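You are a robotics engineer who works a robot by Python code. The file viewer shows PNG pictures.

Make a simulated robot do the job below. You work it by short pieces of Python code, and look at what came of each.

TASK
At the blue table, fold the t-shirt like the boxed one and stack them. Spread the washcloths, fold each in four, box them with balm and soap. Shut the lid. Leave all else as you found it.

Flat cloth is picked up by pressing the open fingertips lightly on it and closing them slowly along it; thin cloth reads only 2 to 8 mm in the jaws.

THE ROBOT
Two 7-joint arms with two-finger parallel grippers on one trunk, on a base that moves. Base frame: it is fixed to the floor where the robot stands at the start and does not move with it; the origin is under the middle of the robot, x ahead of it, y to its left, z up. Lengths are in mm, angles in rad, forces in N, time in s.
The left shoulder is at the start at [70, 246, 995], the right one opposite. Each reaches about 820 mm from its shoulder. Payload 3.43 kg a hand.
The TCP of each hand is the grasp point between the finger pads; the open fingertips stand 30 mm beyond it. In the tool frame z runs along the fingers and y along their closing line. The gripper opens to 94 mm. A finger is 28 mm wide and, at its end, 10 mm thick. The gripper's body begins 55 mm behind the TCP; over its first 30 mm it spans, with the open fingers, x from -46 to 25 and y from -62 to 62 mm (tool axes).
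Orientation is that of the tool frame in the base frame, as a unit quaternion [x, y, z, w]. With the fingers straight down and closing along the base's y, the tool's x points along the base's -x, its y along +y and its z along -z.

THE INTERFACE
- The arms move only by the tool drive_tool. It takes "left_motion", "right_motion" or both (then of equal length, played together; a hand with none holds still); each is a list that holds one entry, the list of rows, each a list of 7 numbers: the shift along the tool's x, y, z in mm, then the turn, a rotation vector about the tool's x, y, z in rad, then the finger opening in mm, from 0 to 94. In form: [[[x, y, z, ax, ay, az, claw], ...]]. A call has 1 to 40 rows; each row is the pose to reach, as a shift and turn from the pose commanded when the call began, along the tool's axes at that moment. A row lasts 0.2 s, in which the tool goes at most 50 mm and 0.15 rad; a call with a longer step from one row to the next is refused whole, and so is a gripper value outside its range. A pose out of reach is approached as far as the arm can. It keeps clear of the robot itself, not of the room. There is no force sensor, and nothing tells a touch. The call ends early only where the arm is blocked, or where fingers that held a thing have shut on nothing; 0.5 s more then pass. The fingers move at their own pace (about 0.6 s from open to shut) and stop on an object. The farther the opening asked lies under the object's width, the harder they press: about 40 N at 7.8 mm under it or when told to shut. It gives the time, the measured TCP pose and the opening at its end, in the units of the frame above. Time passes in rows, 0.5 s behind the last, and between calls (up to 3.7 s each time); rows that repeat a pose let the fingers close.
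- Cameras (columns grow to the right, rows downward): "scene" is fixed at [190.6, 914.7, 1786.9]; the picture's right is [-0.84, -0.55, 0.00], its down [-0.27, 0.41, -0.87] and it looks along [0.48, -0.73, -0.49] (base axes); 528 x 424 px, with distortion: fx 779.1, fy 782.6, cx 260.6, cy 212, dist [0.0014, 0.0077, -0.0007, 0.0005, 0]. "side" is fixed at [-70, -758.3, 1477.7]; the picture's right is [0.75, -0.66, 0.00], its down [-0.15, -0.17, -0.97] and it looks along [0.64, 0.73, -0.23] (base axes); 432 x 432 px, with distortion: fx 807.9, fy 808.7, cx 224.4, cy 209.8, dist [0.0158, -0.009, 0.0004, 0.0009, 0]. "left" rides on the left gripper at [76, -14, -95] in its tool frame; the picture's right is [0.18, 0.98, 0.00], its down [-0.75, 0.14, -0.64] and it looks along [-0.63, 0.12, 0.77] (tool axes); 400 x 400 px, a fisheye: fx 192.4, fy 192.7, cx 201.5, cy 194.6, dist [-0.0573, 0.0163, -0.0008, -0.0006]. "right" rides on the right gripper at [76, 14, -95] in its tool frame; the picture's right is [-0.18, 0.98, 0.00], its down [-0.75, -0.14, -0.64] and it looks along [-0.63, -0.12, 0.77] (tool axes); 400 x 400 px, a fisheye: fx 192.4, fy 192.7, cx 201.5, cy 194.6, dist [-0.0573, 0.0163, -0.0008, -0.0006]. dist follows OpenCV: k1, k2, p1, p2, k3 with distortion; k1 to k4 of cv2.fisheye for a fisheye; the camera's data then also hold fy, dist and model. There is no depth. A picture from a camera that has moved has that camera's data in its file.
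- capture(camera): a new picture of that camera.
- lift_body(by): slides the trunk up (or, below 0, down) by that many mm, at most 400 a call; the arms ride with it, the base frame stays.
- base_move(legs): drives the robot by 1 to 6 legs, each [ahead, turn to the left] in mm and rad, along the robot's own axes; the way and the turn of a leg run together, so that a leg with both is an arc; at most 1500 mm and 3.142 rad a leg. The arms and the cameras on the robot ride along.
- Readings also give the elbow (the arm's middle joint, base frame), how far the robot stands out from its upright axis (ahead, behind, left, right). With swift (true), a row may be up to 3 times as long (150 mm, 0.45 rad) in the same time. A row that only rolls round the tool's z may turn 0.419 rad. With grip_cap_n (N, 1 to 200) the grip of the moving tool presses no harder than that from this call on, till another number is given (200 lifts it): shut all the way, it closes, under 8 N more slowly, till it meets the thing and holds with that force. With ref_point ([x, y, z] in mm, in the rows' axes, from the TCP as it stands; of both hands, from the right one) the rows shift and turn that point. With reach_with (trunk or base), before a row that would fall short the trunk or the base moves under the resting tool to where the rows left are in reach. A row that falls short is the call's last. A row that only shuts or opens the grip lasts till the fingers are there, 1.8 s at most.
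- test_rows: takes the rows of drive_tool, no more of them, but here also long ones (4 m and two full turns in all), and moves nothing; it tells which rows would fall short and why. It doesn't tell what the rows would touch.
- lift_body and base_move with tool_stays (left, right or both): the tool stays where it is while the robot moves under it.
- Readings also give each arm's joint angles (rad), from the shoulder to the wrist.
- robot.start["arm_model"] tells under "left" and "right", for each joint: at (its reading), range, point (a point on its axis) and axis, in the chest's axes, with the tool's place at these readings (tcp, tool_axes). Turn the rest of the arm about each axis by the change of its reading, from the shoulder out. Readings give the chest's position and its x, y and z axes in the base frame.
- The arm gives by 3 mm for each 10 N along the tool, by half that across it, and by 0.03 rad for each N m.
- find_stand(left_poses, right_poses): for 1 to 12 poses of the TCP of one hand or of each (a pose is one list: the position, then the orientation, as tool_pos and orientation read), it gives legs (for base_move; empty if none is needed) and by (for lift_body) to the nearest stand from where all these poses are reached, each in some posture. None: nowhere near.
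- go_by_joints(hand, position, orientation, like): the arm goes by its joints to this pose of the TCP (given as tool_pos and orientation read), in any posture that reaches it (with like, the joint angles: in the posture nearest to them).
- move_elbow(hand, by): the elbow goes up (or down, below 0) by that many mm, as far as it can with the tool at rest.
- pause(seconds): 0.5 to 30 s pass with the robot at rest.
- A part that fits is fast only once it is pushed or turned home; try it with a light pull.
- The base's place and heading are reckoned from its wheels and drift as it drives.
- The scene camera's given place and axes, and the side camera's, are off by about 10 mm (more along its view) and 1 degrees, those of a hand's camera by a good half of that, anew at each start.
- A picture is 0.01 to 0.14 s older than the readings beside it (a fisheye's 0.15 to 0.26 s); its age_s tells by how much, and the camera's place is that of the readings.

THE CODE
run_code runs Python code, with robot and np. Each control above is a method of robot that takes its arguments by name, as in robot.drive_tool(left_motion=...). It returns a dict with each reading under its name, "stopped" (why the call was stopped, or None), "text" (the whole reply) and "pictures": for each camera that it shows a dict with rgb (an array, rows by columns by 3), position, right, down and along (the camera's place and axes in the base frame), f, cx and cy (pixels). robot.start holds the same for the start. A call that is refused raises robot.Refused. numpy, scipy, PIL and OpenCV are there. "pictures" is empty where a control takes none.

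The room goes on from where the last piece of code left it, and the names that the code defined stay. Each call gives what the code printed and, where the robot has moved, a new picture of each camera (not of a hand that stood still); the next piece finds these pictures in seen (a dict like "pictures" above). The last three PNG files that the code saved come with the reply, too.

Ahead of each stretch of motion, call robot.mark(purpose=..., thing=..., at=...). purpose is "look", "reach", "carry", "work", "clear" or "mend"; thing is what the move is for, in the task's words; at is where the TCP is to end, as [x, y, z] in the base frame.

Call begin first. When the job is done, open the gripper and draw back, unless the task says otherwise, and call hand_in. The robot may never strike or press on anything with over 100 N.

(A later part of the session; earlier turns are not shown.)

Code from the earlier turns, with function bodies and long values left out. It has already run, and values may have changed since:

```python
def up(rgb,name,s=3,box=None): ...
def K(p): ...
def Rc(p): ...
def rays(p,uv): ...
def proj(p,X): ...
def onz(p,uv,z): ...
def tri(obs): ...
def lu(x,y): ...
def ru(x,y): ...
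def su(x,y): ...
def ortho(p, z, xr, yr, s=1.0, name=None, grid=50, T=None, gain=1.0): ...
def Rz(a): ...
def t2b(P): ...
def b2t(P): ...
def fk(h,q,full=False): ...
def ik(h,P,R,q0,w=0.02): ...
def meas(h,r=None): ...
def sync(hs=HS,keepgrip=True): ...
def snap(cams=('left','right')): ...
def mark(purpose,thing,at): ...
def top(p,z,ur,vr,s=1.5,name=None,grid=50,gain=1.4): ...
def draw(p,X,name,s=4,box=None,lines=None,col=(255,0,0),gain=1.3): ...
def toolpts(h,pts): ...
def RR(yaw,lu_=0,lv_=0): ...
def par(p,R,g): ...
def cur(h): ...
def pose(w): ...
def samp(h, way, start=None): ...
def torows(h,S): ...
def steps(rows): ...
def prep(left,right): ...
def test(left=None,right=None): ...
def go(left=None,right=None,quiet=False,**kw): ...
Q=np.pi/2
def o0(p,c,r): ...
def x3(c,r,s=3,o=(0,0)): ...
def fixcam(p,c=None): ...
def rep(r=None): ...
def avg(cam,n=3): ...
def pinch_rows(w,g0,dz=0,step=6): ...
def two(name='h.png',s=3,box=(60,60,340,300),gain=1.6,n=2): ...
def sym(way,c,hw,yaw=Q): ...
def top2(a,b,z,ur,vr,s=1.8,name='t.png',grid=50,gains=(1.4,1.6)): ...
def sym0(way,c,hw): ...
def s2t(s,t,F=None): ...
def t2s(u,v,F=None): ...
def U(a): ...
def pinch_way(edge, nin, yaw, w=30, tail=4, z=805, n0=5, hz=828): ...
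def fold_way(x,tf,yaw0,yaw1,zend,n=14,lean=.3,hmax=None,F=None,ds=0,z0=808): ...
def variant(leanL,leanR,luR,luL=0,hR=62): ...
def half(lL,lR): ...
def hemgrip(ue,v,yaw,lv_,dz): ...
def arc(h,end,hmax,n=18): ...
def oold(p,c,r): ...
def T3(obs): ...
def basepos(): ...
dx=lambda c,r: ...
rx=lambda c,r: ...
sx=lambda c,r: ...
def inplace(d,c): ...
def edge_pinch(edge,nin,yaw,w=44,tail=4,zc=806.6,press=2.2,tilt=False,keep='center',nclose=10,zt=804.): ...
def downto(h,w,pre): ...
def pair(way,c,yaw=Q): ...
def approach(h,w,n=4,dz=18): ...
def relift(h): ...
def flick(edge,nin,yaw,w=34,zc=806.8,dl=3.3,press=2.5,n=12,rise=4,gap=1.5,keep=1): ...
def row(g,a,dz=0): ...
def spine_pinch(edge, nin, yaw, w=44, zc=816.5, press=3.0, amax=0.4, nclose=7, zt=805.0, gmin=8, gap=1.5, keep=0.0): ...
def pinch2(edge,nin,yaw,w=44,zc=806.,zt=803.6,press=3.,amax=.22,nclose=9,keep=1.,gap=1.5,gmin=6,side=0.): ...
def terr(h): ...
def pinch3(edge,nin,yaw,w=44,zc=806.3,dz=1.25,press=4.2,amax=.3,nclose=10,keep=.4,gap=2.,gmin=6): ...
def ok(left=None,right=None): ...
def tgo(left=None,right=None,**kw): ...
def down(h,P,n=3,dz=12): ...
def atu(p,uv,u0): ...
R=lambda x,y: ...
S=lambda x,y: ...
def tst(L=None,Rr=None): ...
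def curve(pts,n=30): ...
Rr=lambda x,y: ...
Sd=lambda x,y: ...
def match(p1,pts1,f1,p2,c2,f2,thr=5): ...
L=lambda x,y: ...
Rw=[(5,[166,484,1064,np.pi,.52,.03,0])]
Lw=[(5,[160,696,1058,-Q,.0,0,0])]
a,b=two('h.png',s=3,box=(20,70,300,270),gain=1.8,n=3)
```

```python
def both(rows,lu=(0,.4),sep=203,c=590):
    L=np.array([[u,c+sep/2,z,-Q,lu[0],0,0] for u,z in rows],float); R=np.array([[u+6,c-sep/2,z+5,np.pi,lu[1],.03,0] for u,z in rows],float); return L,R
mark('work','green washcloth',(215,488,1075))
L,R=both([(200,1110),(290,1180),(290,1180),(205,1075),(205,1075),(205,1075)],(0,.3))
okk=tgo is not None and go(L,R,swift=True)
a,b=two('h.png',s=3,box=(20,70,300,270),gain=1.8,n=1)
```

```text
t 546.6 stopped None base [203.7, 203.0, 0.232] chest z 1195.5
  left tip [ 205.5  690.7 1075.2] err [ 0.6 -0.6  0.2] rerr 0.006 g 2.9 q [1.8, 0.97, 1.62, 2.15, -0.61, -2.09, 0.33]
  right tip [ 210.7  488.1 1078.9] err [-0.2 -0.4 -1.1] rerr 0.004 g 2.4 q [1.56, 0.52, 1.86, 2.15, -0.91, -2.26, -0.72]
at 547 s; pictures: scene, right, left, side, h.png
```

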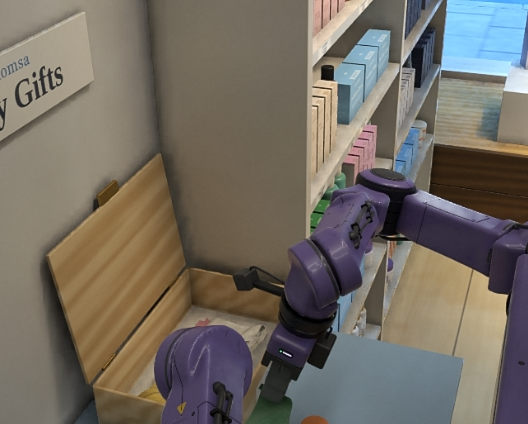

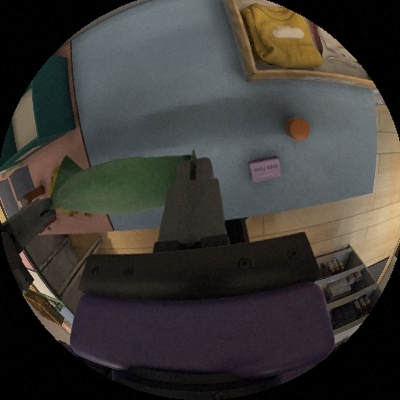

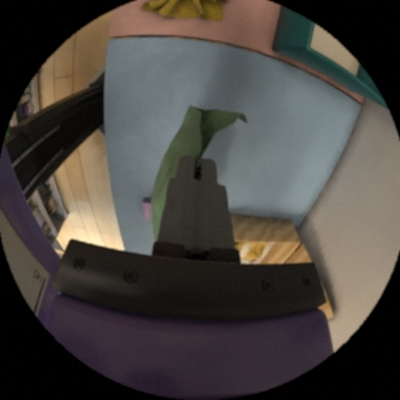

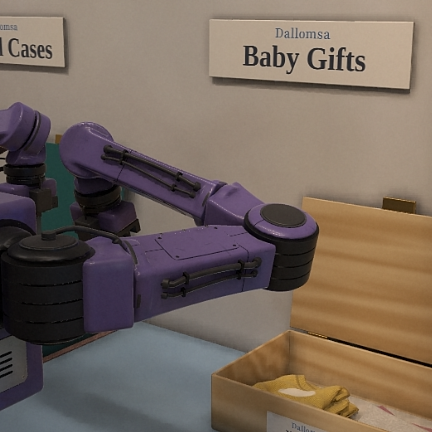

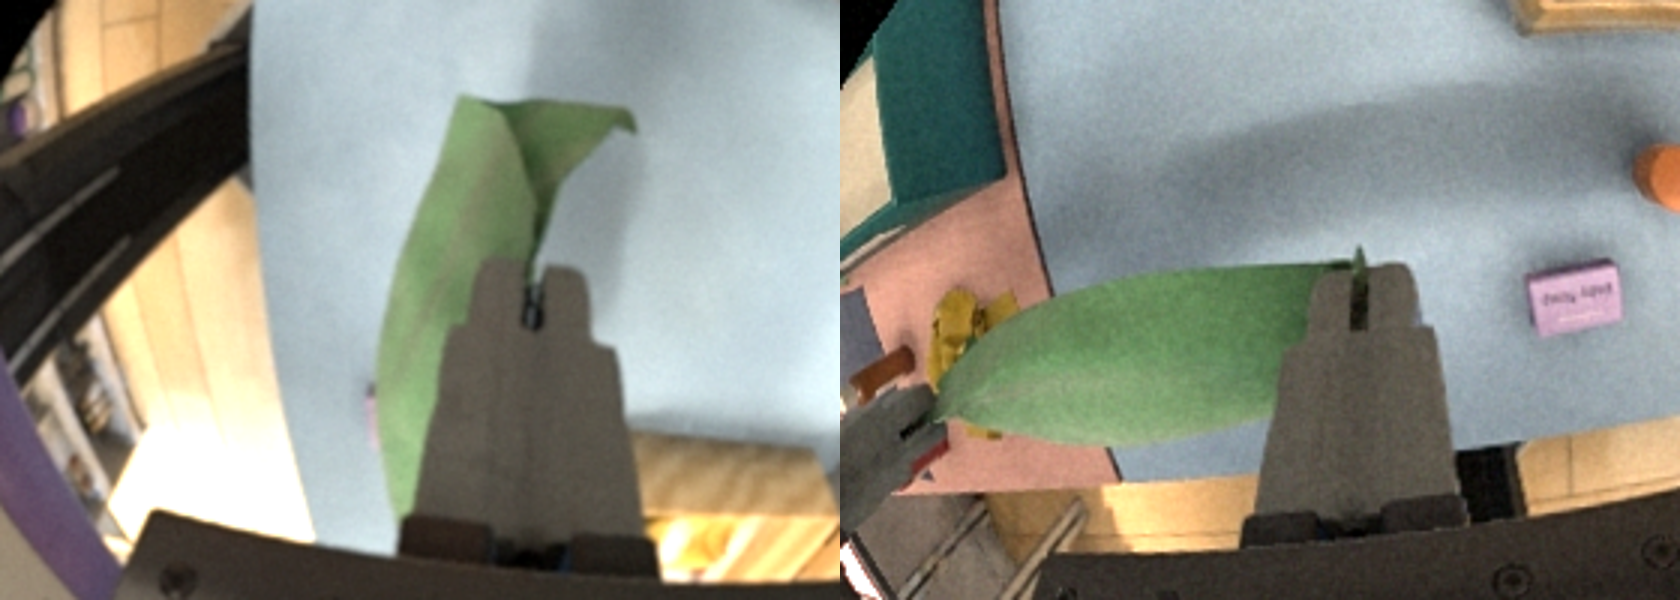

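```python
mark('mend','green washcloth',(335,690,810))
Rw=[(3,[215,488,985,np.pi,.25,.03,0]),(4,[275,488,890,np.pi,.15,0,0]),(4,[335,488,830,np.pi,.05,-.05,0])]
Lw=[(3,[209,690,980,-Q,0,0,0]),(4,[269,690,880,-Q,-.05,0,0]),(4,[335,690,811,-Q,-.1,0,0])]
okk=tgo(Lw,Rw)
a,b=two('h.png',s=3,box=(20,50,320,270),gain=1.8,n=3)
```

```text
t 550.4 stopped None base [203.7, 203.0, 0.232] chest z 1195.2
  left tip [334.  689.1 811.8] err [-1.  -0.7  0.8] rerr 0.008 g 2.9 q [1.24, 0.61, 1.56, 1.41, -1.23, -1.67, -0.26]
  right tip [333.2 488.2 829.6] err [-1.7  0.2 -0.4] rerr 0.001 g 2.4 q [1.04, 0.28, 1.83, 1.39, -1.52, -1.94, -1.46]
at 550 s; pictures: scene, right, left, side, h.png
```

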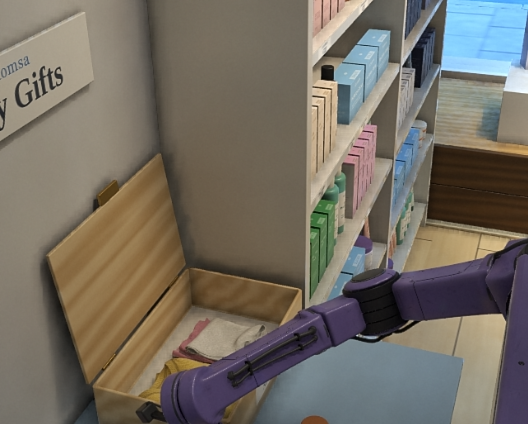

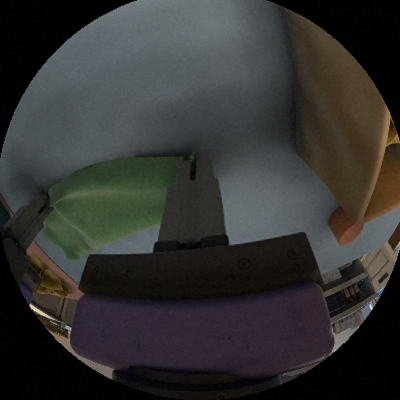

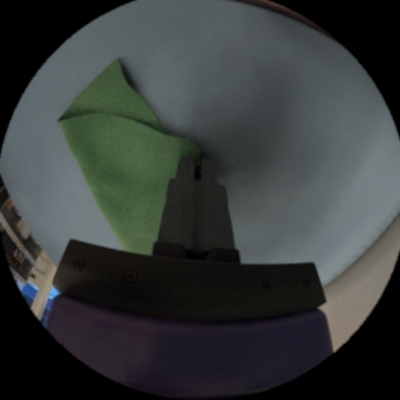

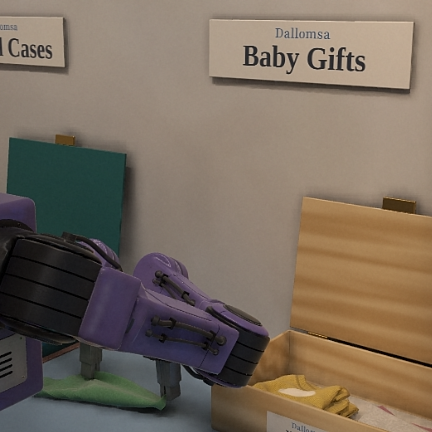

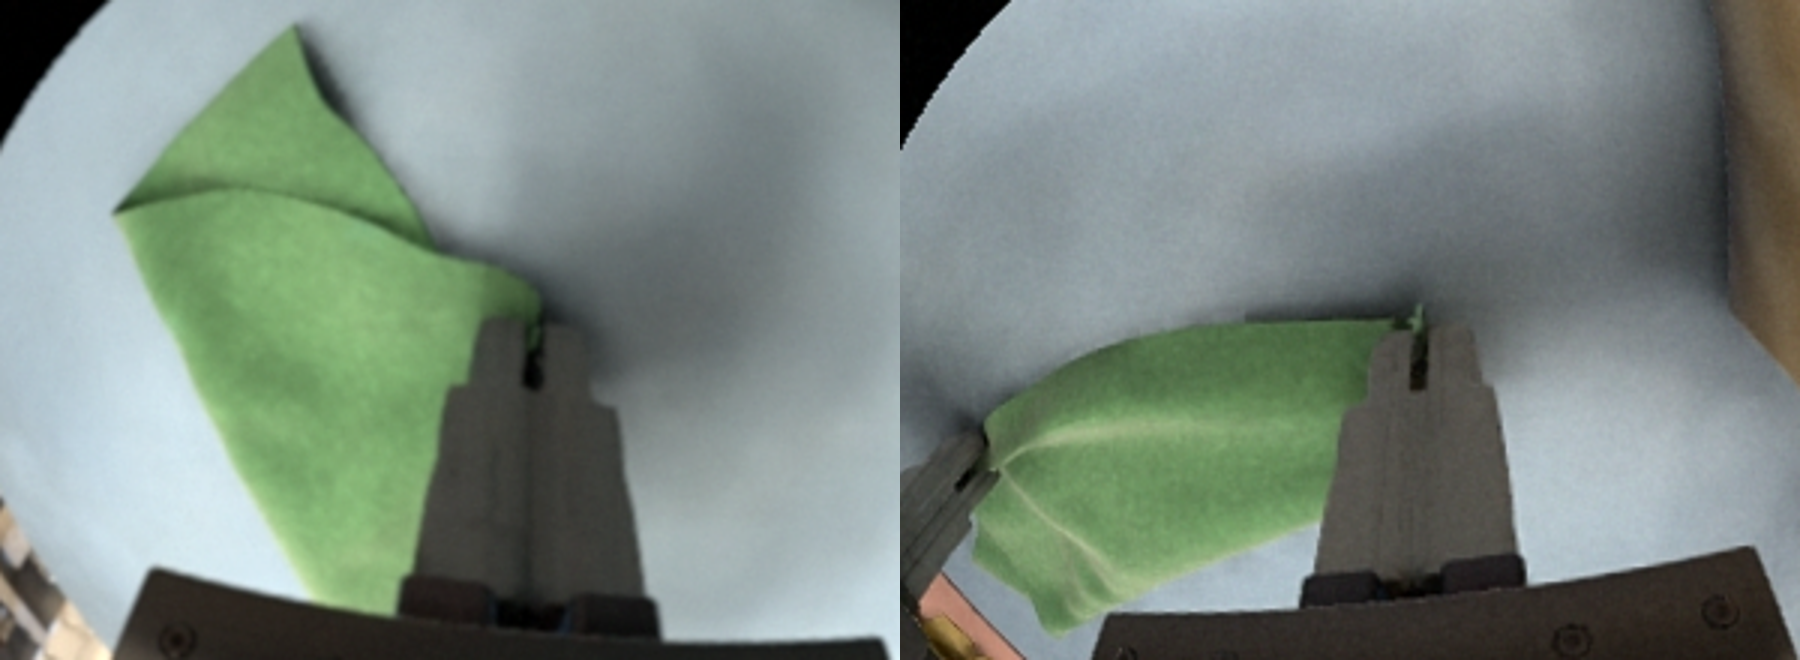

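```python
Lw=[(2,[341,690,810,-Q,-.08,0,26]),(1,[343,690,811,-Q,-.06,0,28]),(3,[343,684,845,-Q,-.03,0,28])]
okk=tgo(Lw,None)
a,b=two('h.png',s=3,box=(0,50,300,270),gain=1.8,n=3)
top2(a,b,808,(170,400),(470,780),s=2.8,name='t.png',grid=20,gains=(1.6,1.9))
sd=avg('side',3); draw(sd,None,'s.png',8,(30,345,190,425),gain=2.)
```

```text
t 552.0 stopped None base [203.7, 203.0, 0.232] chest z 1195.8
  left tip [342.6 684.2 845.4] err [-0.3  0.2  0.4] rerr 0.005 g 27.9 q [1.29, 0.63, 1.57, 1.49, -1.25, -1.69, -0.2]
  right tip [333.8 487.7 830.2] err [-1.1 -0.2  0.2] rerr 0.002 g 2.2 q [1.04, 0.28, 1.83, 1.39, -1.52, -1.94, -1.46]
at 552 s; pictures: scene, left, side, h.png, t.png, s.png
```

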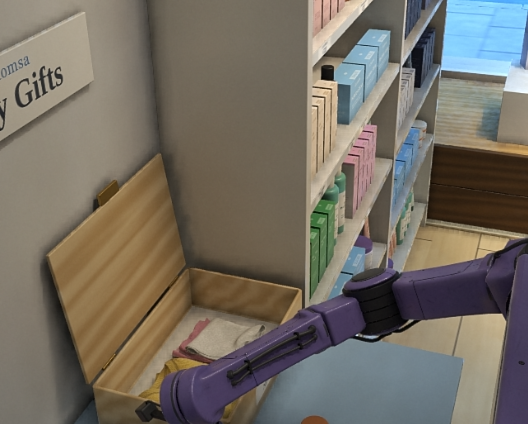

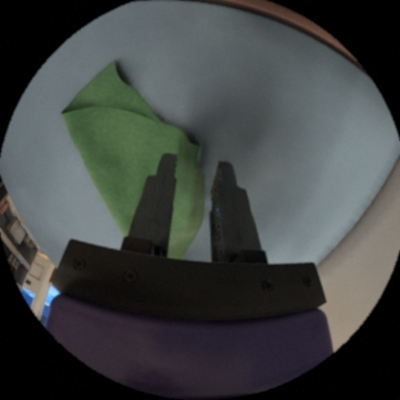

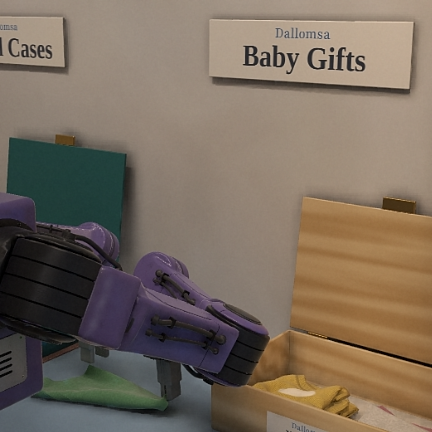

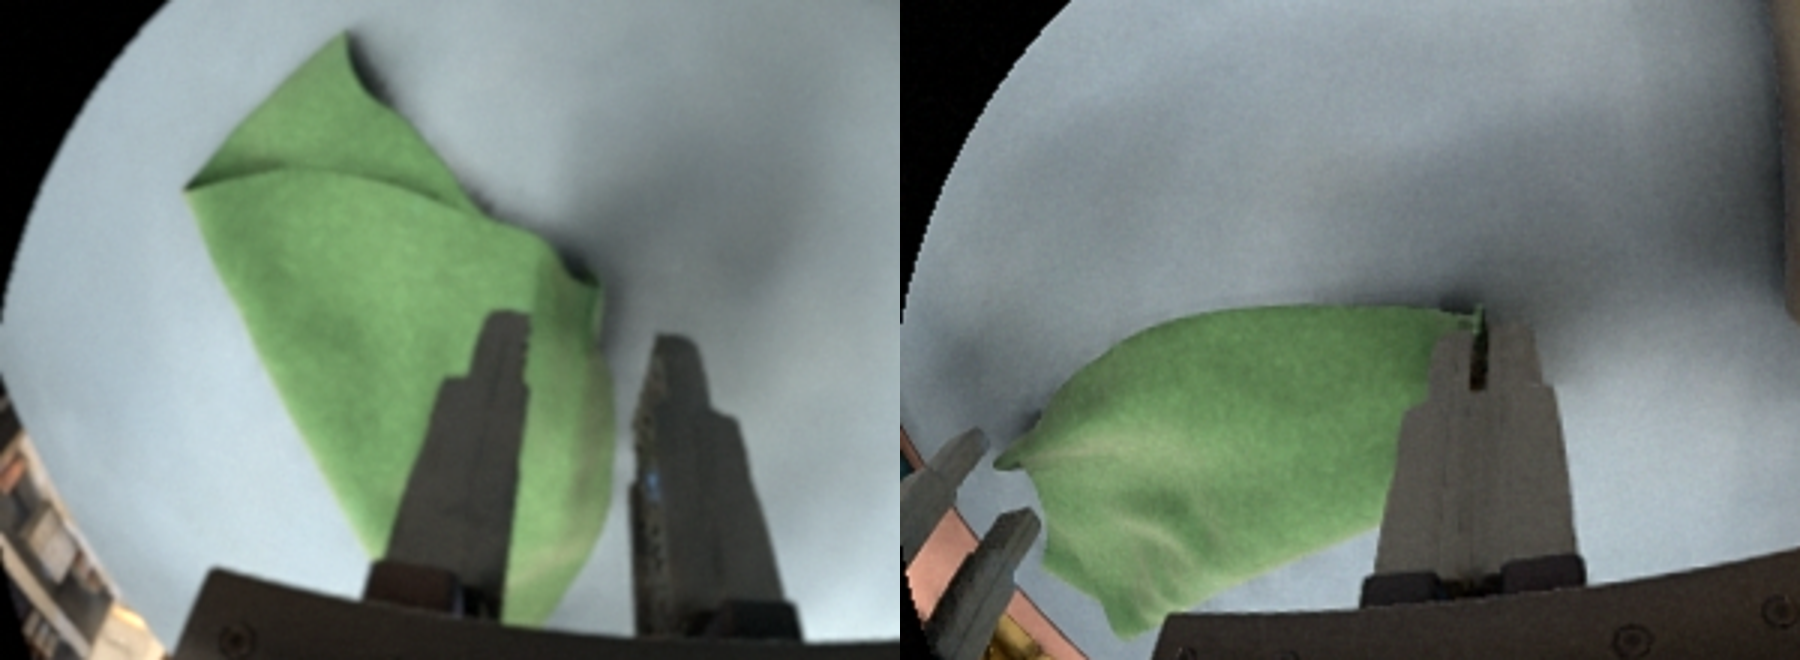

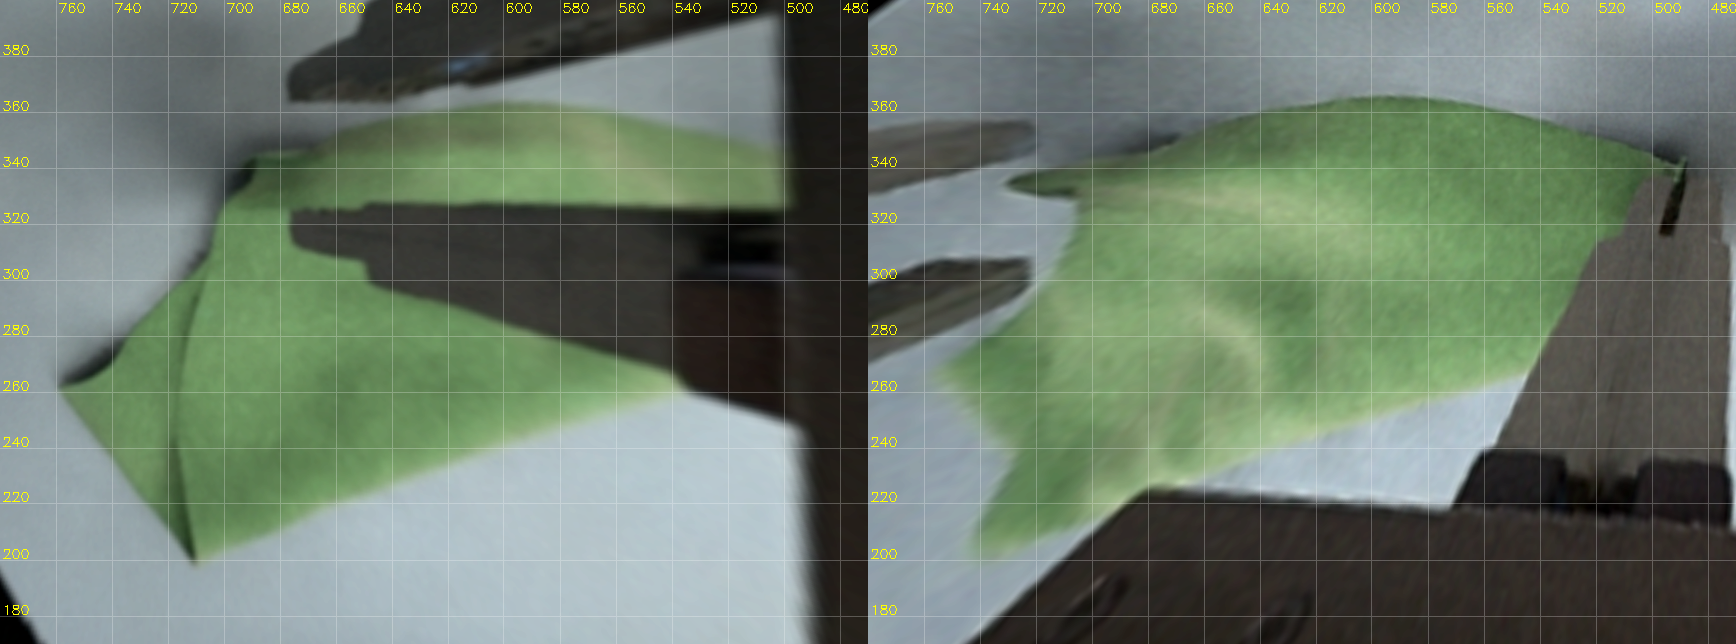

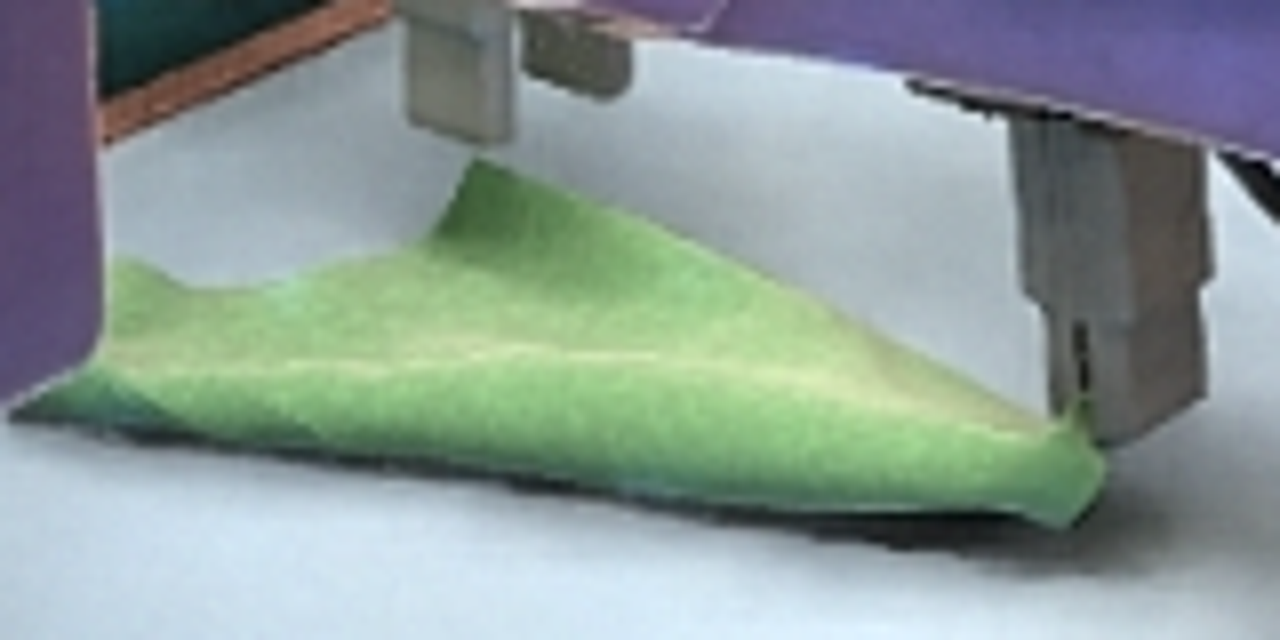

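```python
a=avg('left',6); b=avg('right',4)
draw(a,None,'h.png',12,(150,110,225,190),gain=2.2)
draw(b,None,'h2.png',12,(15,160,95,230),gain=2.6)
print(T3([(b,(31.7,204.7)),(sd,(89.4,364.6))]))
for q in [(180,129.5),(185,135),(190,143),(200,146)]:
    print(q,T3([(a,q),(b,(31.7,204.7))]),T3([(a,q),(sd,(89.4,364.6))]))
```

```text
(array([344.4, 694.7, 828.5]), [1.0, 1.0])
(180, 129.5) (array([333.1, 707.3, 820. ]), [7.2, 7.2]) (array([334.9, 701. , 828. ]), [11.1, 11.1])
(185, 135) (array([336. , 703.7, 821.9]), [5.5, 5.5]) (array([337.2, 699.2, 828.2]), [8.2, 8.2])
(190, 143) (array([339.2, 698.5, 825. ]), [3.8, 3.8]) (array([339.2, 696.2, 829.2]), [4.7, 4.7])
(200, 146) (array([343.5, 696.8, 826.1]), [0.0, 0.0]) (array([344.5, 697. , 828.4]), [1.3, 1.3])
at 552 s; pictures: h.png, h2.png
```

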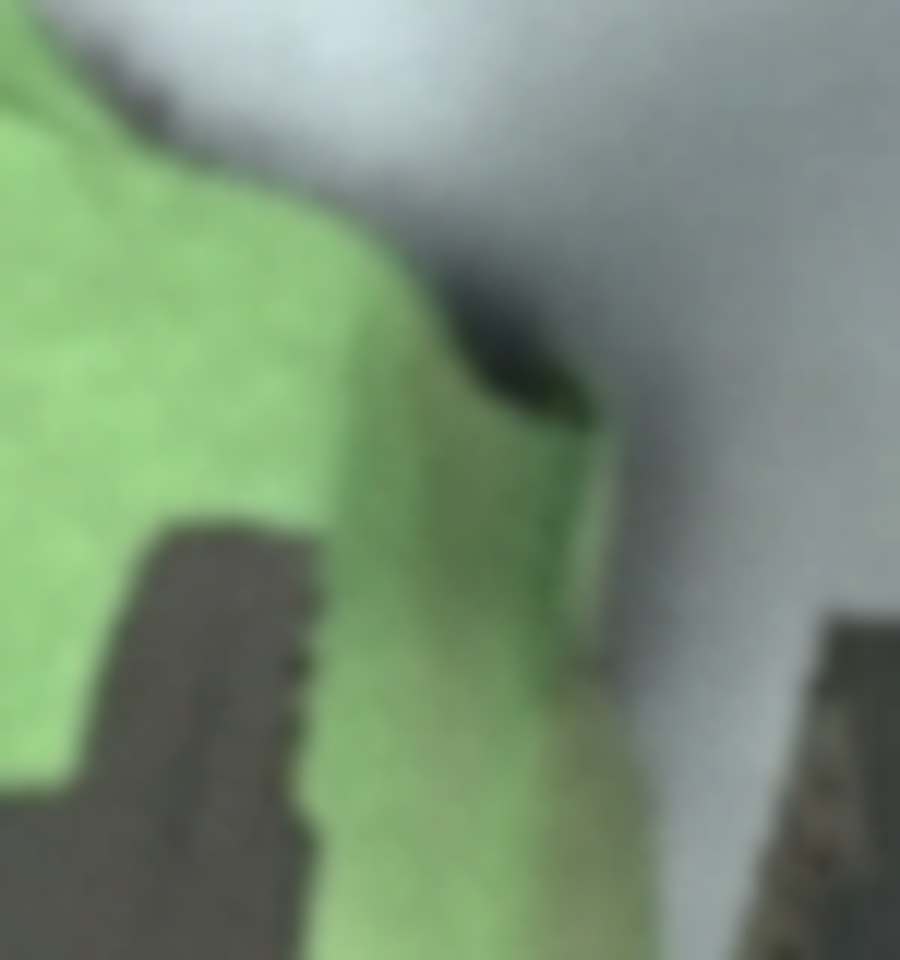

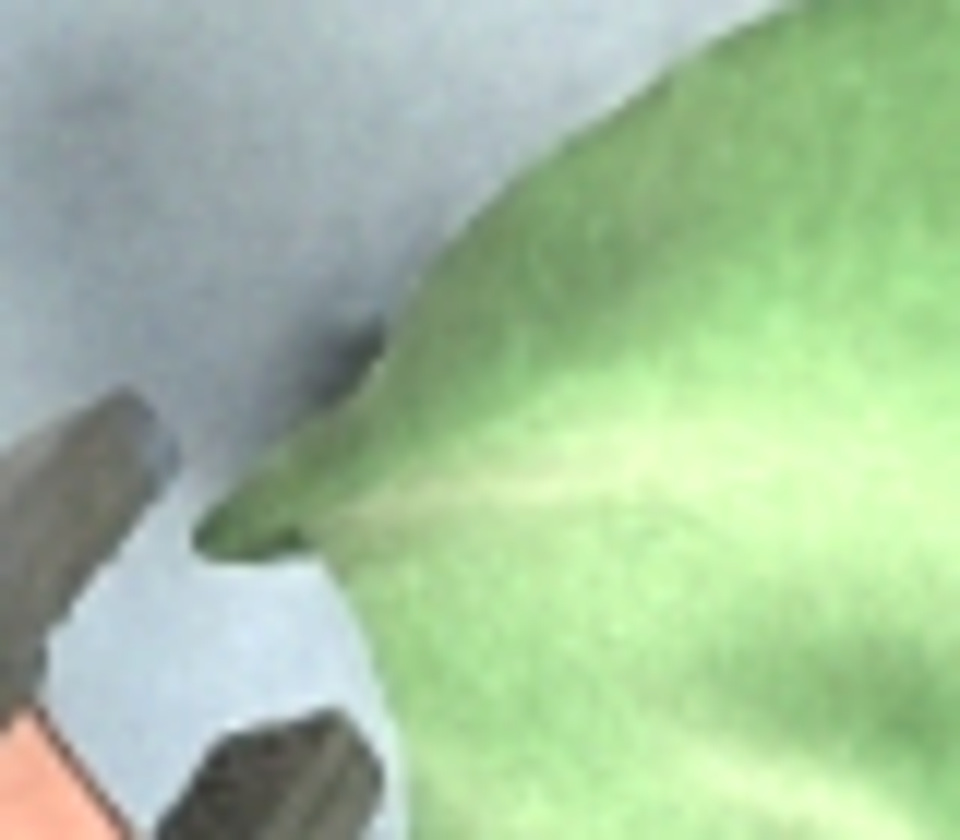

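```python
p_,R_=pose(np.array([335,585,1160,Q,.33,.15,0.]))
pn,Rn,_=meas('right')
def movecam(p,pn,Rn,p2,R2):
    q=dict(p); M=R2@Rn.T
    q['position']=p2+M@(np.array(p['position'])-pn)
    for k in('right','down','along'): q[k]=M@np.array(p[k])
    return q
q=movecam(b,pn,Rn,p_,R_)
cam=b2t(q['position']); print(cam)
tip=np.array([335,585,1160.])
def ondist(uv,d):
    X=b2t(onz(q,np.array(uv,float),800)[0]); r=(X-cam)/np.linalg.norm(X-cam); o=cam-tip
    t=-o@r+np.sqrt((o@r)**2-o@o+d*d); return (cam+t*r-tip).round()
C6=lambda x,y:(x/6+160,y/6+50)
for n,uv,d in [('D',(450,205),215),('edge',(350,480),100),('F1',(262,340),225),('mid',(400,310),218),('fl1',(510,108),232),('fl2',(600,110),232),('fl3',(670,160),236),('x',(645,400),290),('x',(645,400),240),('flL',(430,400),140),('flR',(600,520),140),('top',(400,835),40)]:
    print(n,ondist(C6(*uv),d))
```

```text
[ 279.9  487.7 1258.2]
D [   1.   -4. -215.]
edge [  8.  19. -98.]
F1 [  64.   35. -213.]
mid [  20.   29. -215.]
fl1 [ -18.  -30. -229.]
fl2 [ -44.  -30. -226.]
fl3 [ -62.  -15. -227.]
x [ -49.   87. -272.]
x [ -50.   64. -226.]
flL [  -2.   21. -138.]
flR [ -40.   46. -126.]
top [-16.  33. -16.]
at 552 s; pictures: none, as the robot has not moved
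```

```python
mark('mend','green washcloth',(385,535,1150))
Rw=[(4,[340,505,930,np.pi,.15,0,0]),(4,[355,530,1070,np.pi,.3,.05,0]),(4,[385,535,1150,np.pi,.38,.05,0])]
Lw=[(4,[325,715,905,-Q,0,0,30]),(8,[270,745,945,-1.8,0,0,32])]
okk=tgo(Lw,Rw)
robot.pause(seconds=1.0)
b=avg('right',2); draw(b,None,'h.png',4,(90,30,330,240),gain=1.8)
sd=avg('side',2); draw(sd,None,'s.png',4,(60,170,260,400),gain=1.7)
```

```text
t 554.7 stopped None base [203.7, 203.0, 0.232] chest z 1195.2
  left tip [270.1 744.4 945.5] err [ 0.  -0.6  0.5] rerr 0.005 g 30.9 q [1.44, 1.02, 1.62, 1.97, -1.07, -1.86, -0.27]
  right tip [ 383.8  535.2 1149.5] err [-1.2  0.3 -0.5] rerr 0.004 g 2.2 q [1.58, 0.18, 2.0, 1.4, -1.16, -2.27, -1.21]
at 557 s; pictures: scene, right, left, side, h.png, s.png
```

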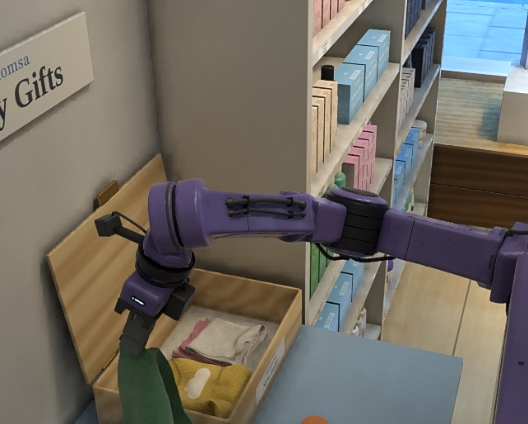

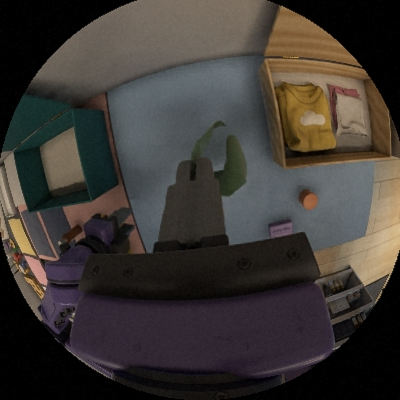

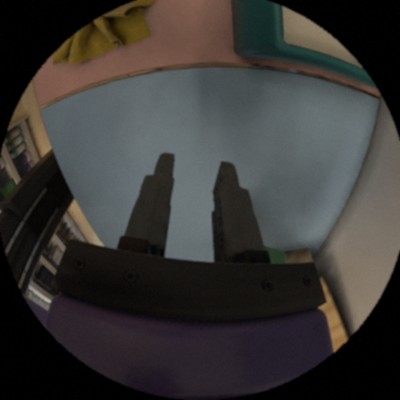

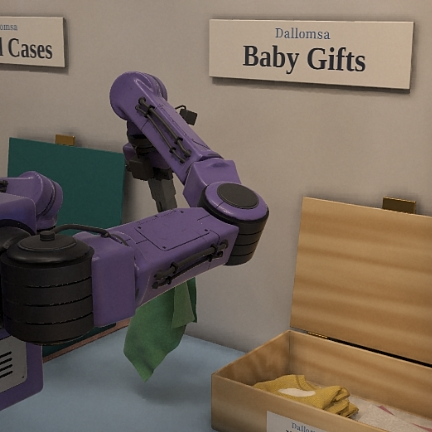

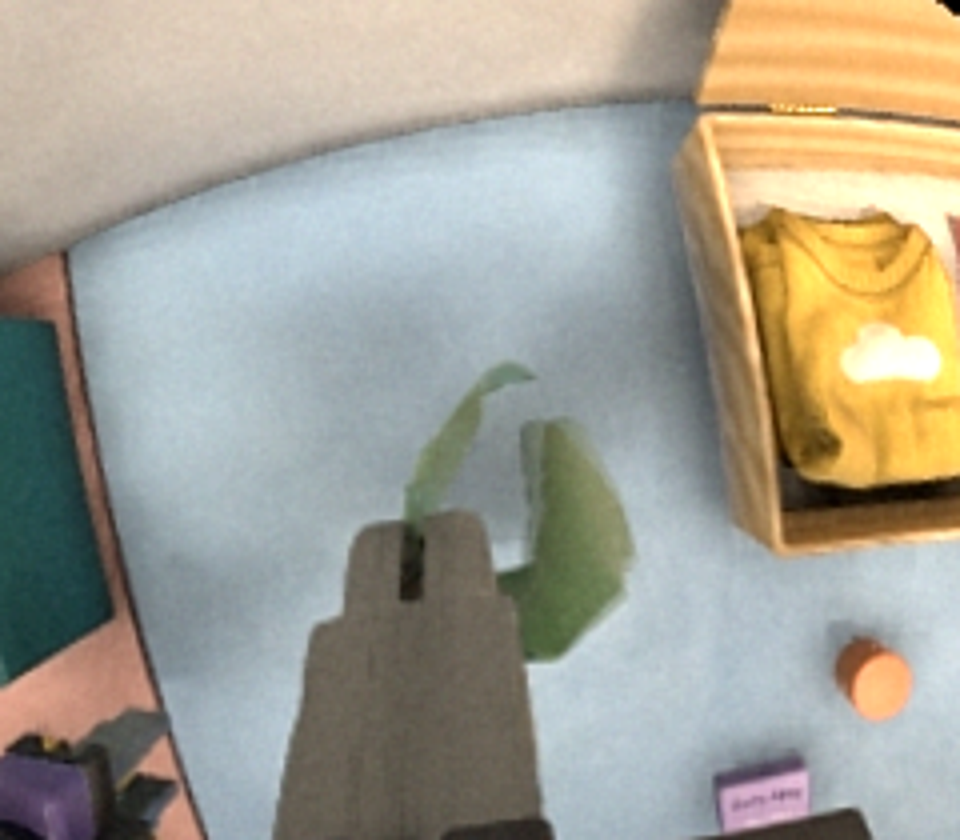

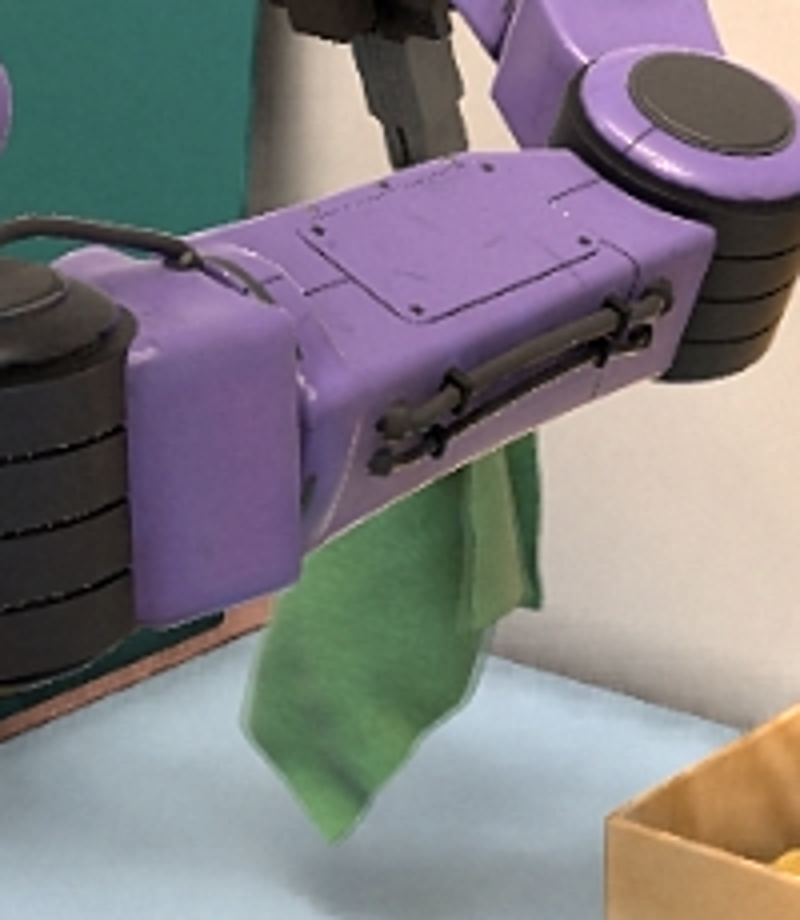

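```python
mark('work','green washcloth',(105,520,840))
Rw=[(6,[385,565,1128,3.78,.36,.08,0]),(3,[345,560,1075,3.8,.33,.08,0]),(3,[280,550,1005,3.85,.28,.06,0]),(5,[195,535,925,4.15,.22,.04,0]),(7,[105,520,838,4.85,.15,.0,0])]
Lw=[(14,[270,745,945,-1.8,0,0,32]),(10,[275,715,940,-2.3,0,0,32])]
okk=tgo(Lw,Rw)
a,b=two('h.png',s=2.2,box=(0,0,400,400),gain=1.5,n=2)
top2(a,b,808,(60,440),(380,740),s=2.4,name='t.png',grid=20,gains=(1.5,1.8))
sd=avg('side',2); draw(sd,None,'s.png',6,(30,330,230,432),gain=1.8)
```

```text
right step 33.94040233574041 0.15085634402622866
every row is in reach
at 558 s; pictures: scene, side, h.png, t.png, s.png
```

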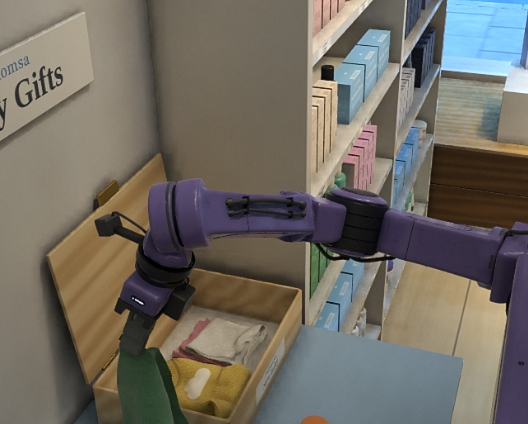

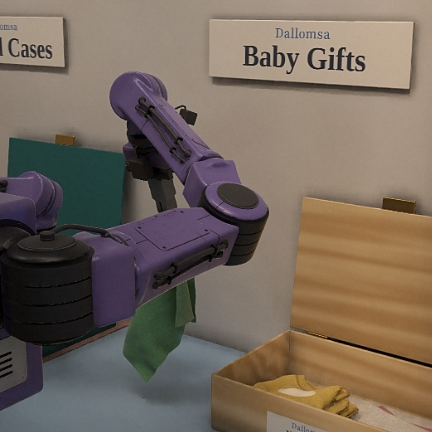

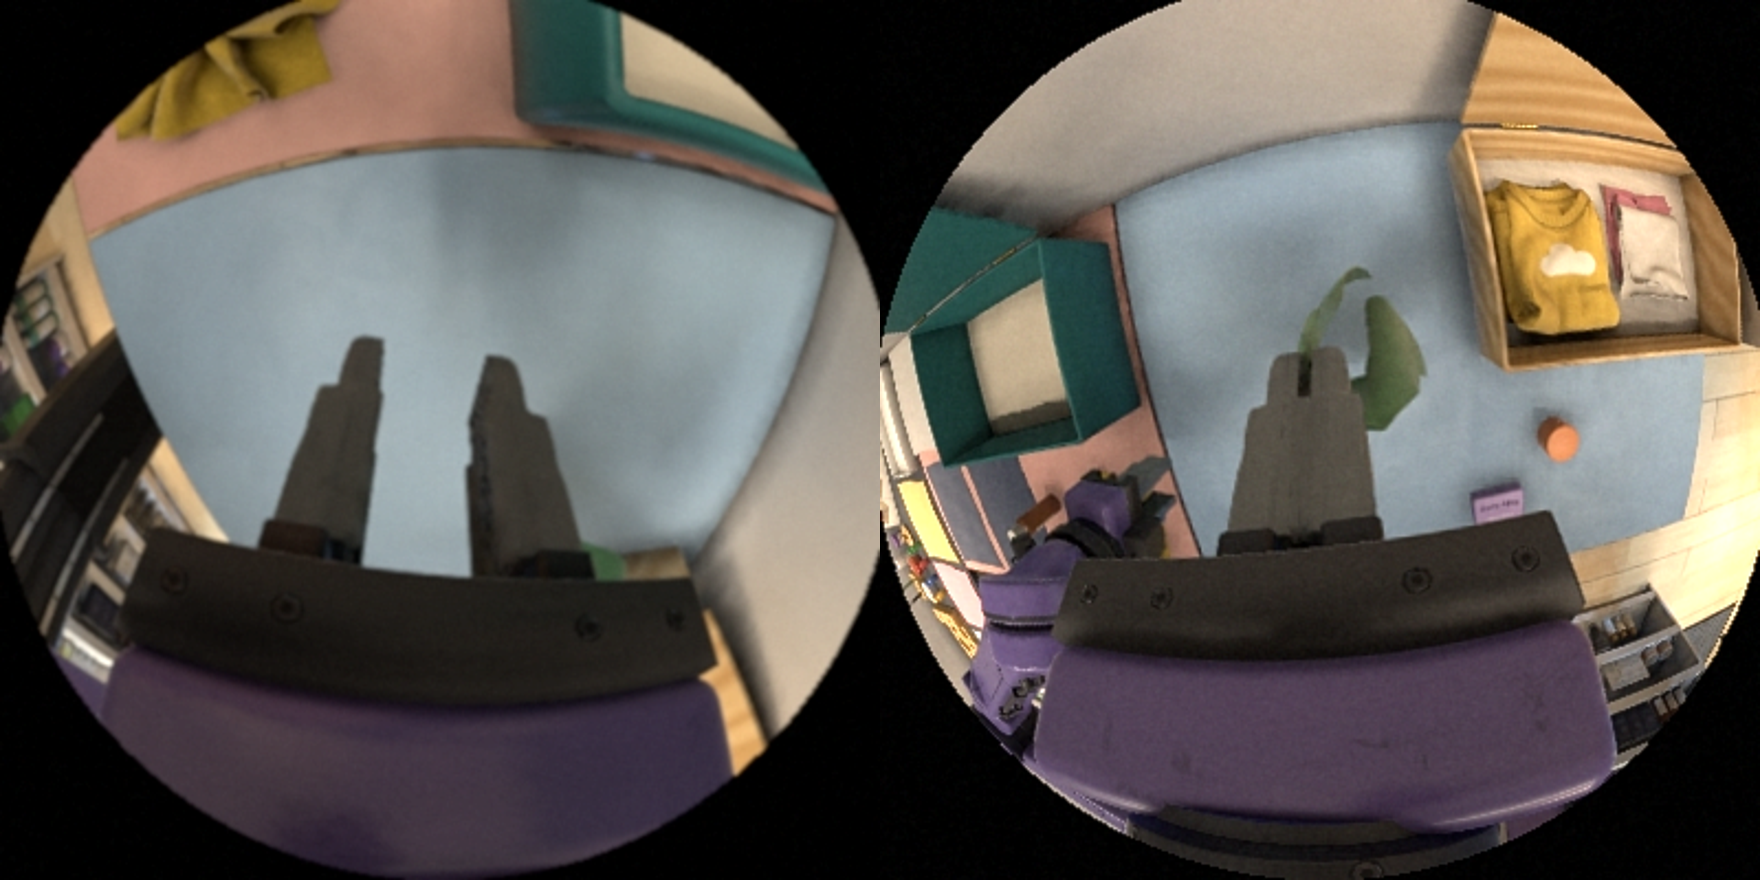

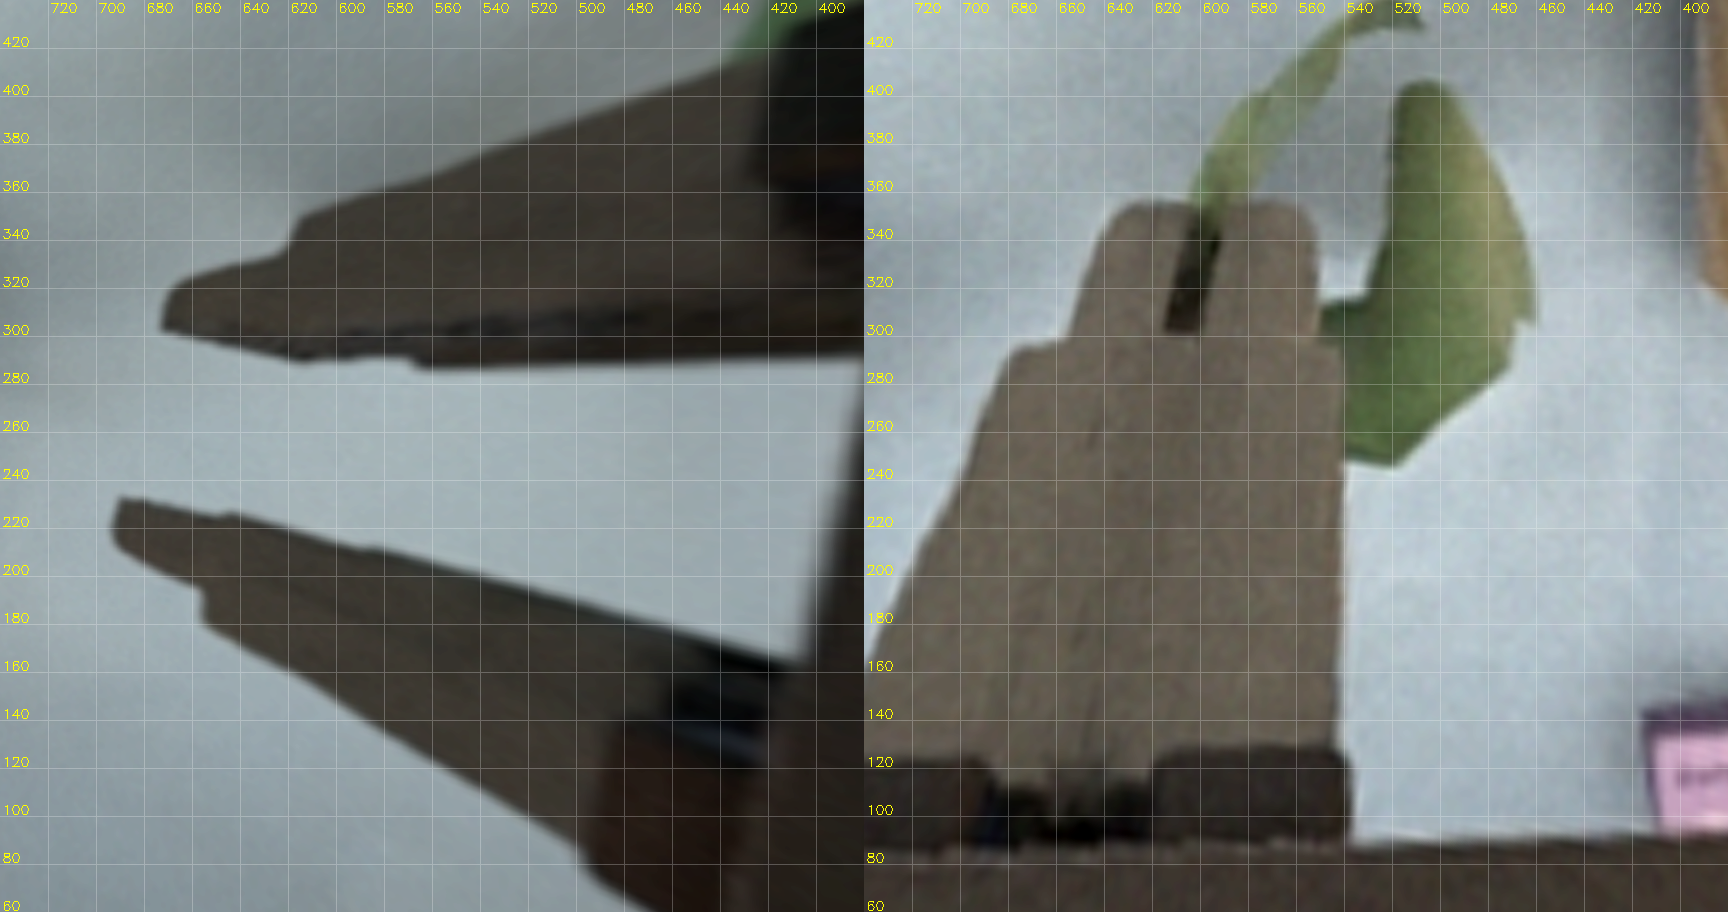

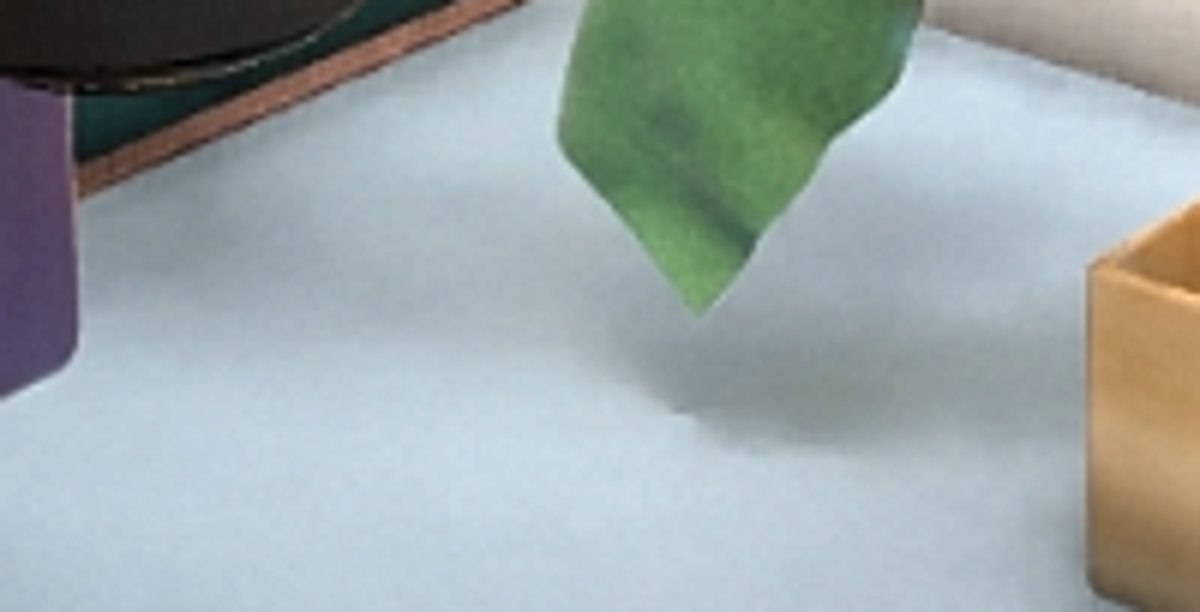

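```python
Rw=[(7,[385,565,1128,3.78,.36,.08,0]),(3,[345,560,1075,3.8,.33,.08,0]),(3,[280,550,1005,3.85,.28,.06,0]),(5,[195,535,925,4.15,.22,.04,0]),(8,[105,520,838,4.85,.15,.0,0])]
Lw=[(16,[270,745,945,-1.8,0,0,32]),(10,[275,715,940,-2.3,0,0,32])]
okk=tgo(Lw,Rw)
a,b=two('h.png',s=2.2,box=(0,0,400,400),gain=1.5,n=2)
top2(a,b,808,(60,440),(380,740),s=2.4,name='t.png',grid=20,gains=(1.5,1.8))
sd=avg('side',2); draw(sd,None,'s.png',6,(30,330,230,432),gain=1.8)
```

```text
t 564.0 stopped None base [203.7, 203.0, 0.232] chest z 1195.9
  left tip [274.6 714.7 940.4] err [-0.3 -0.3  0.4] rerr 0.007 g 30.9 q [1.38, 0.92, 1.67, 1.93, -1.08, -1.9, -0.69]
  right tip [103.9 520.  838.1] err [-1.1  0.   0.1] rerr 0.002 g 2.2 q [0.84, 0.4, 1.64, 2.17, -1.63, -2.2, -2.4]
at 564 s; pictures: scene, right, left, side, h.png, t.png, s.png
```

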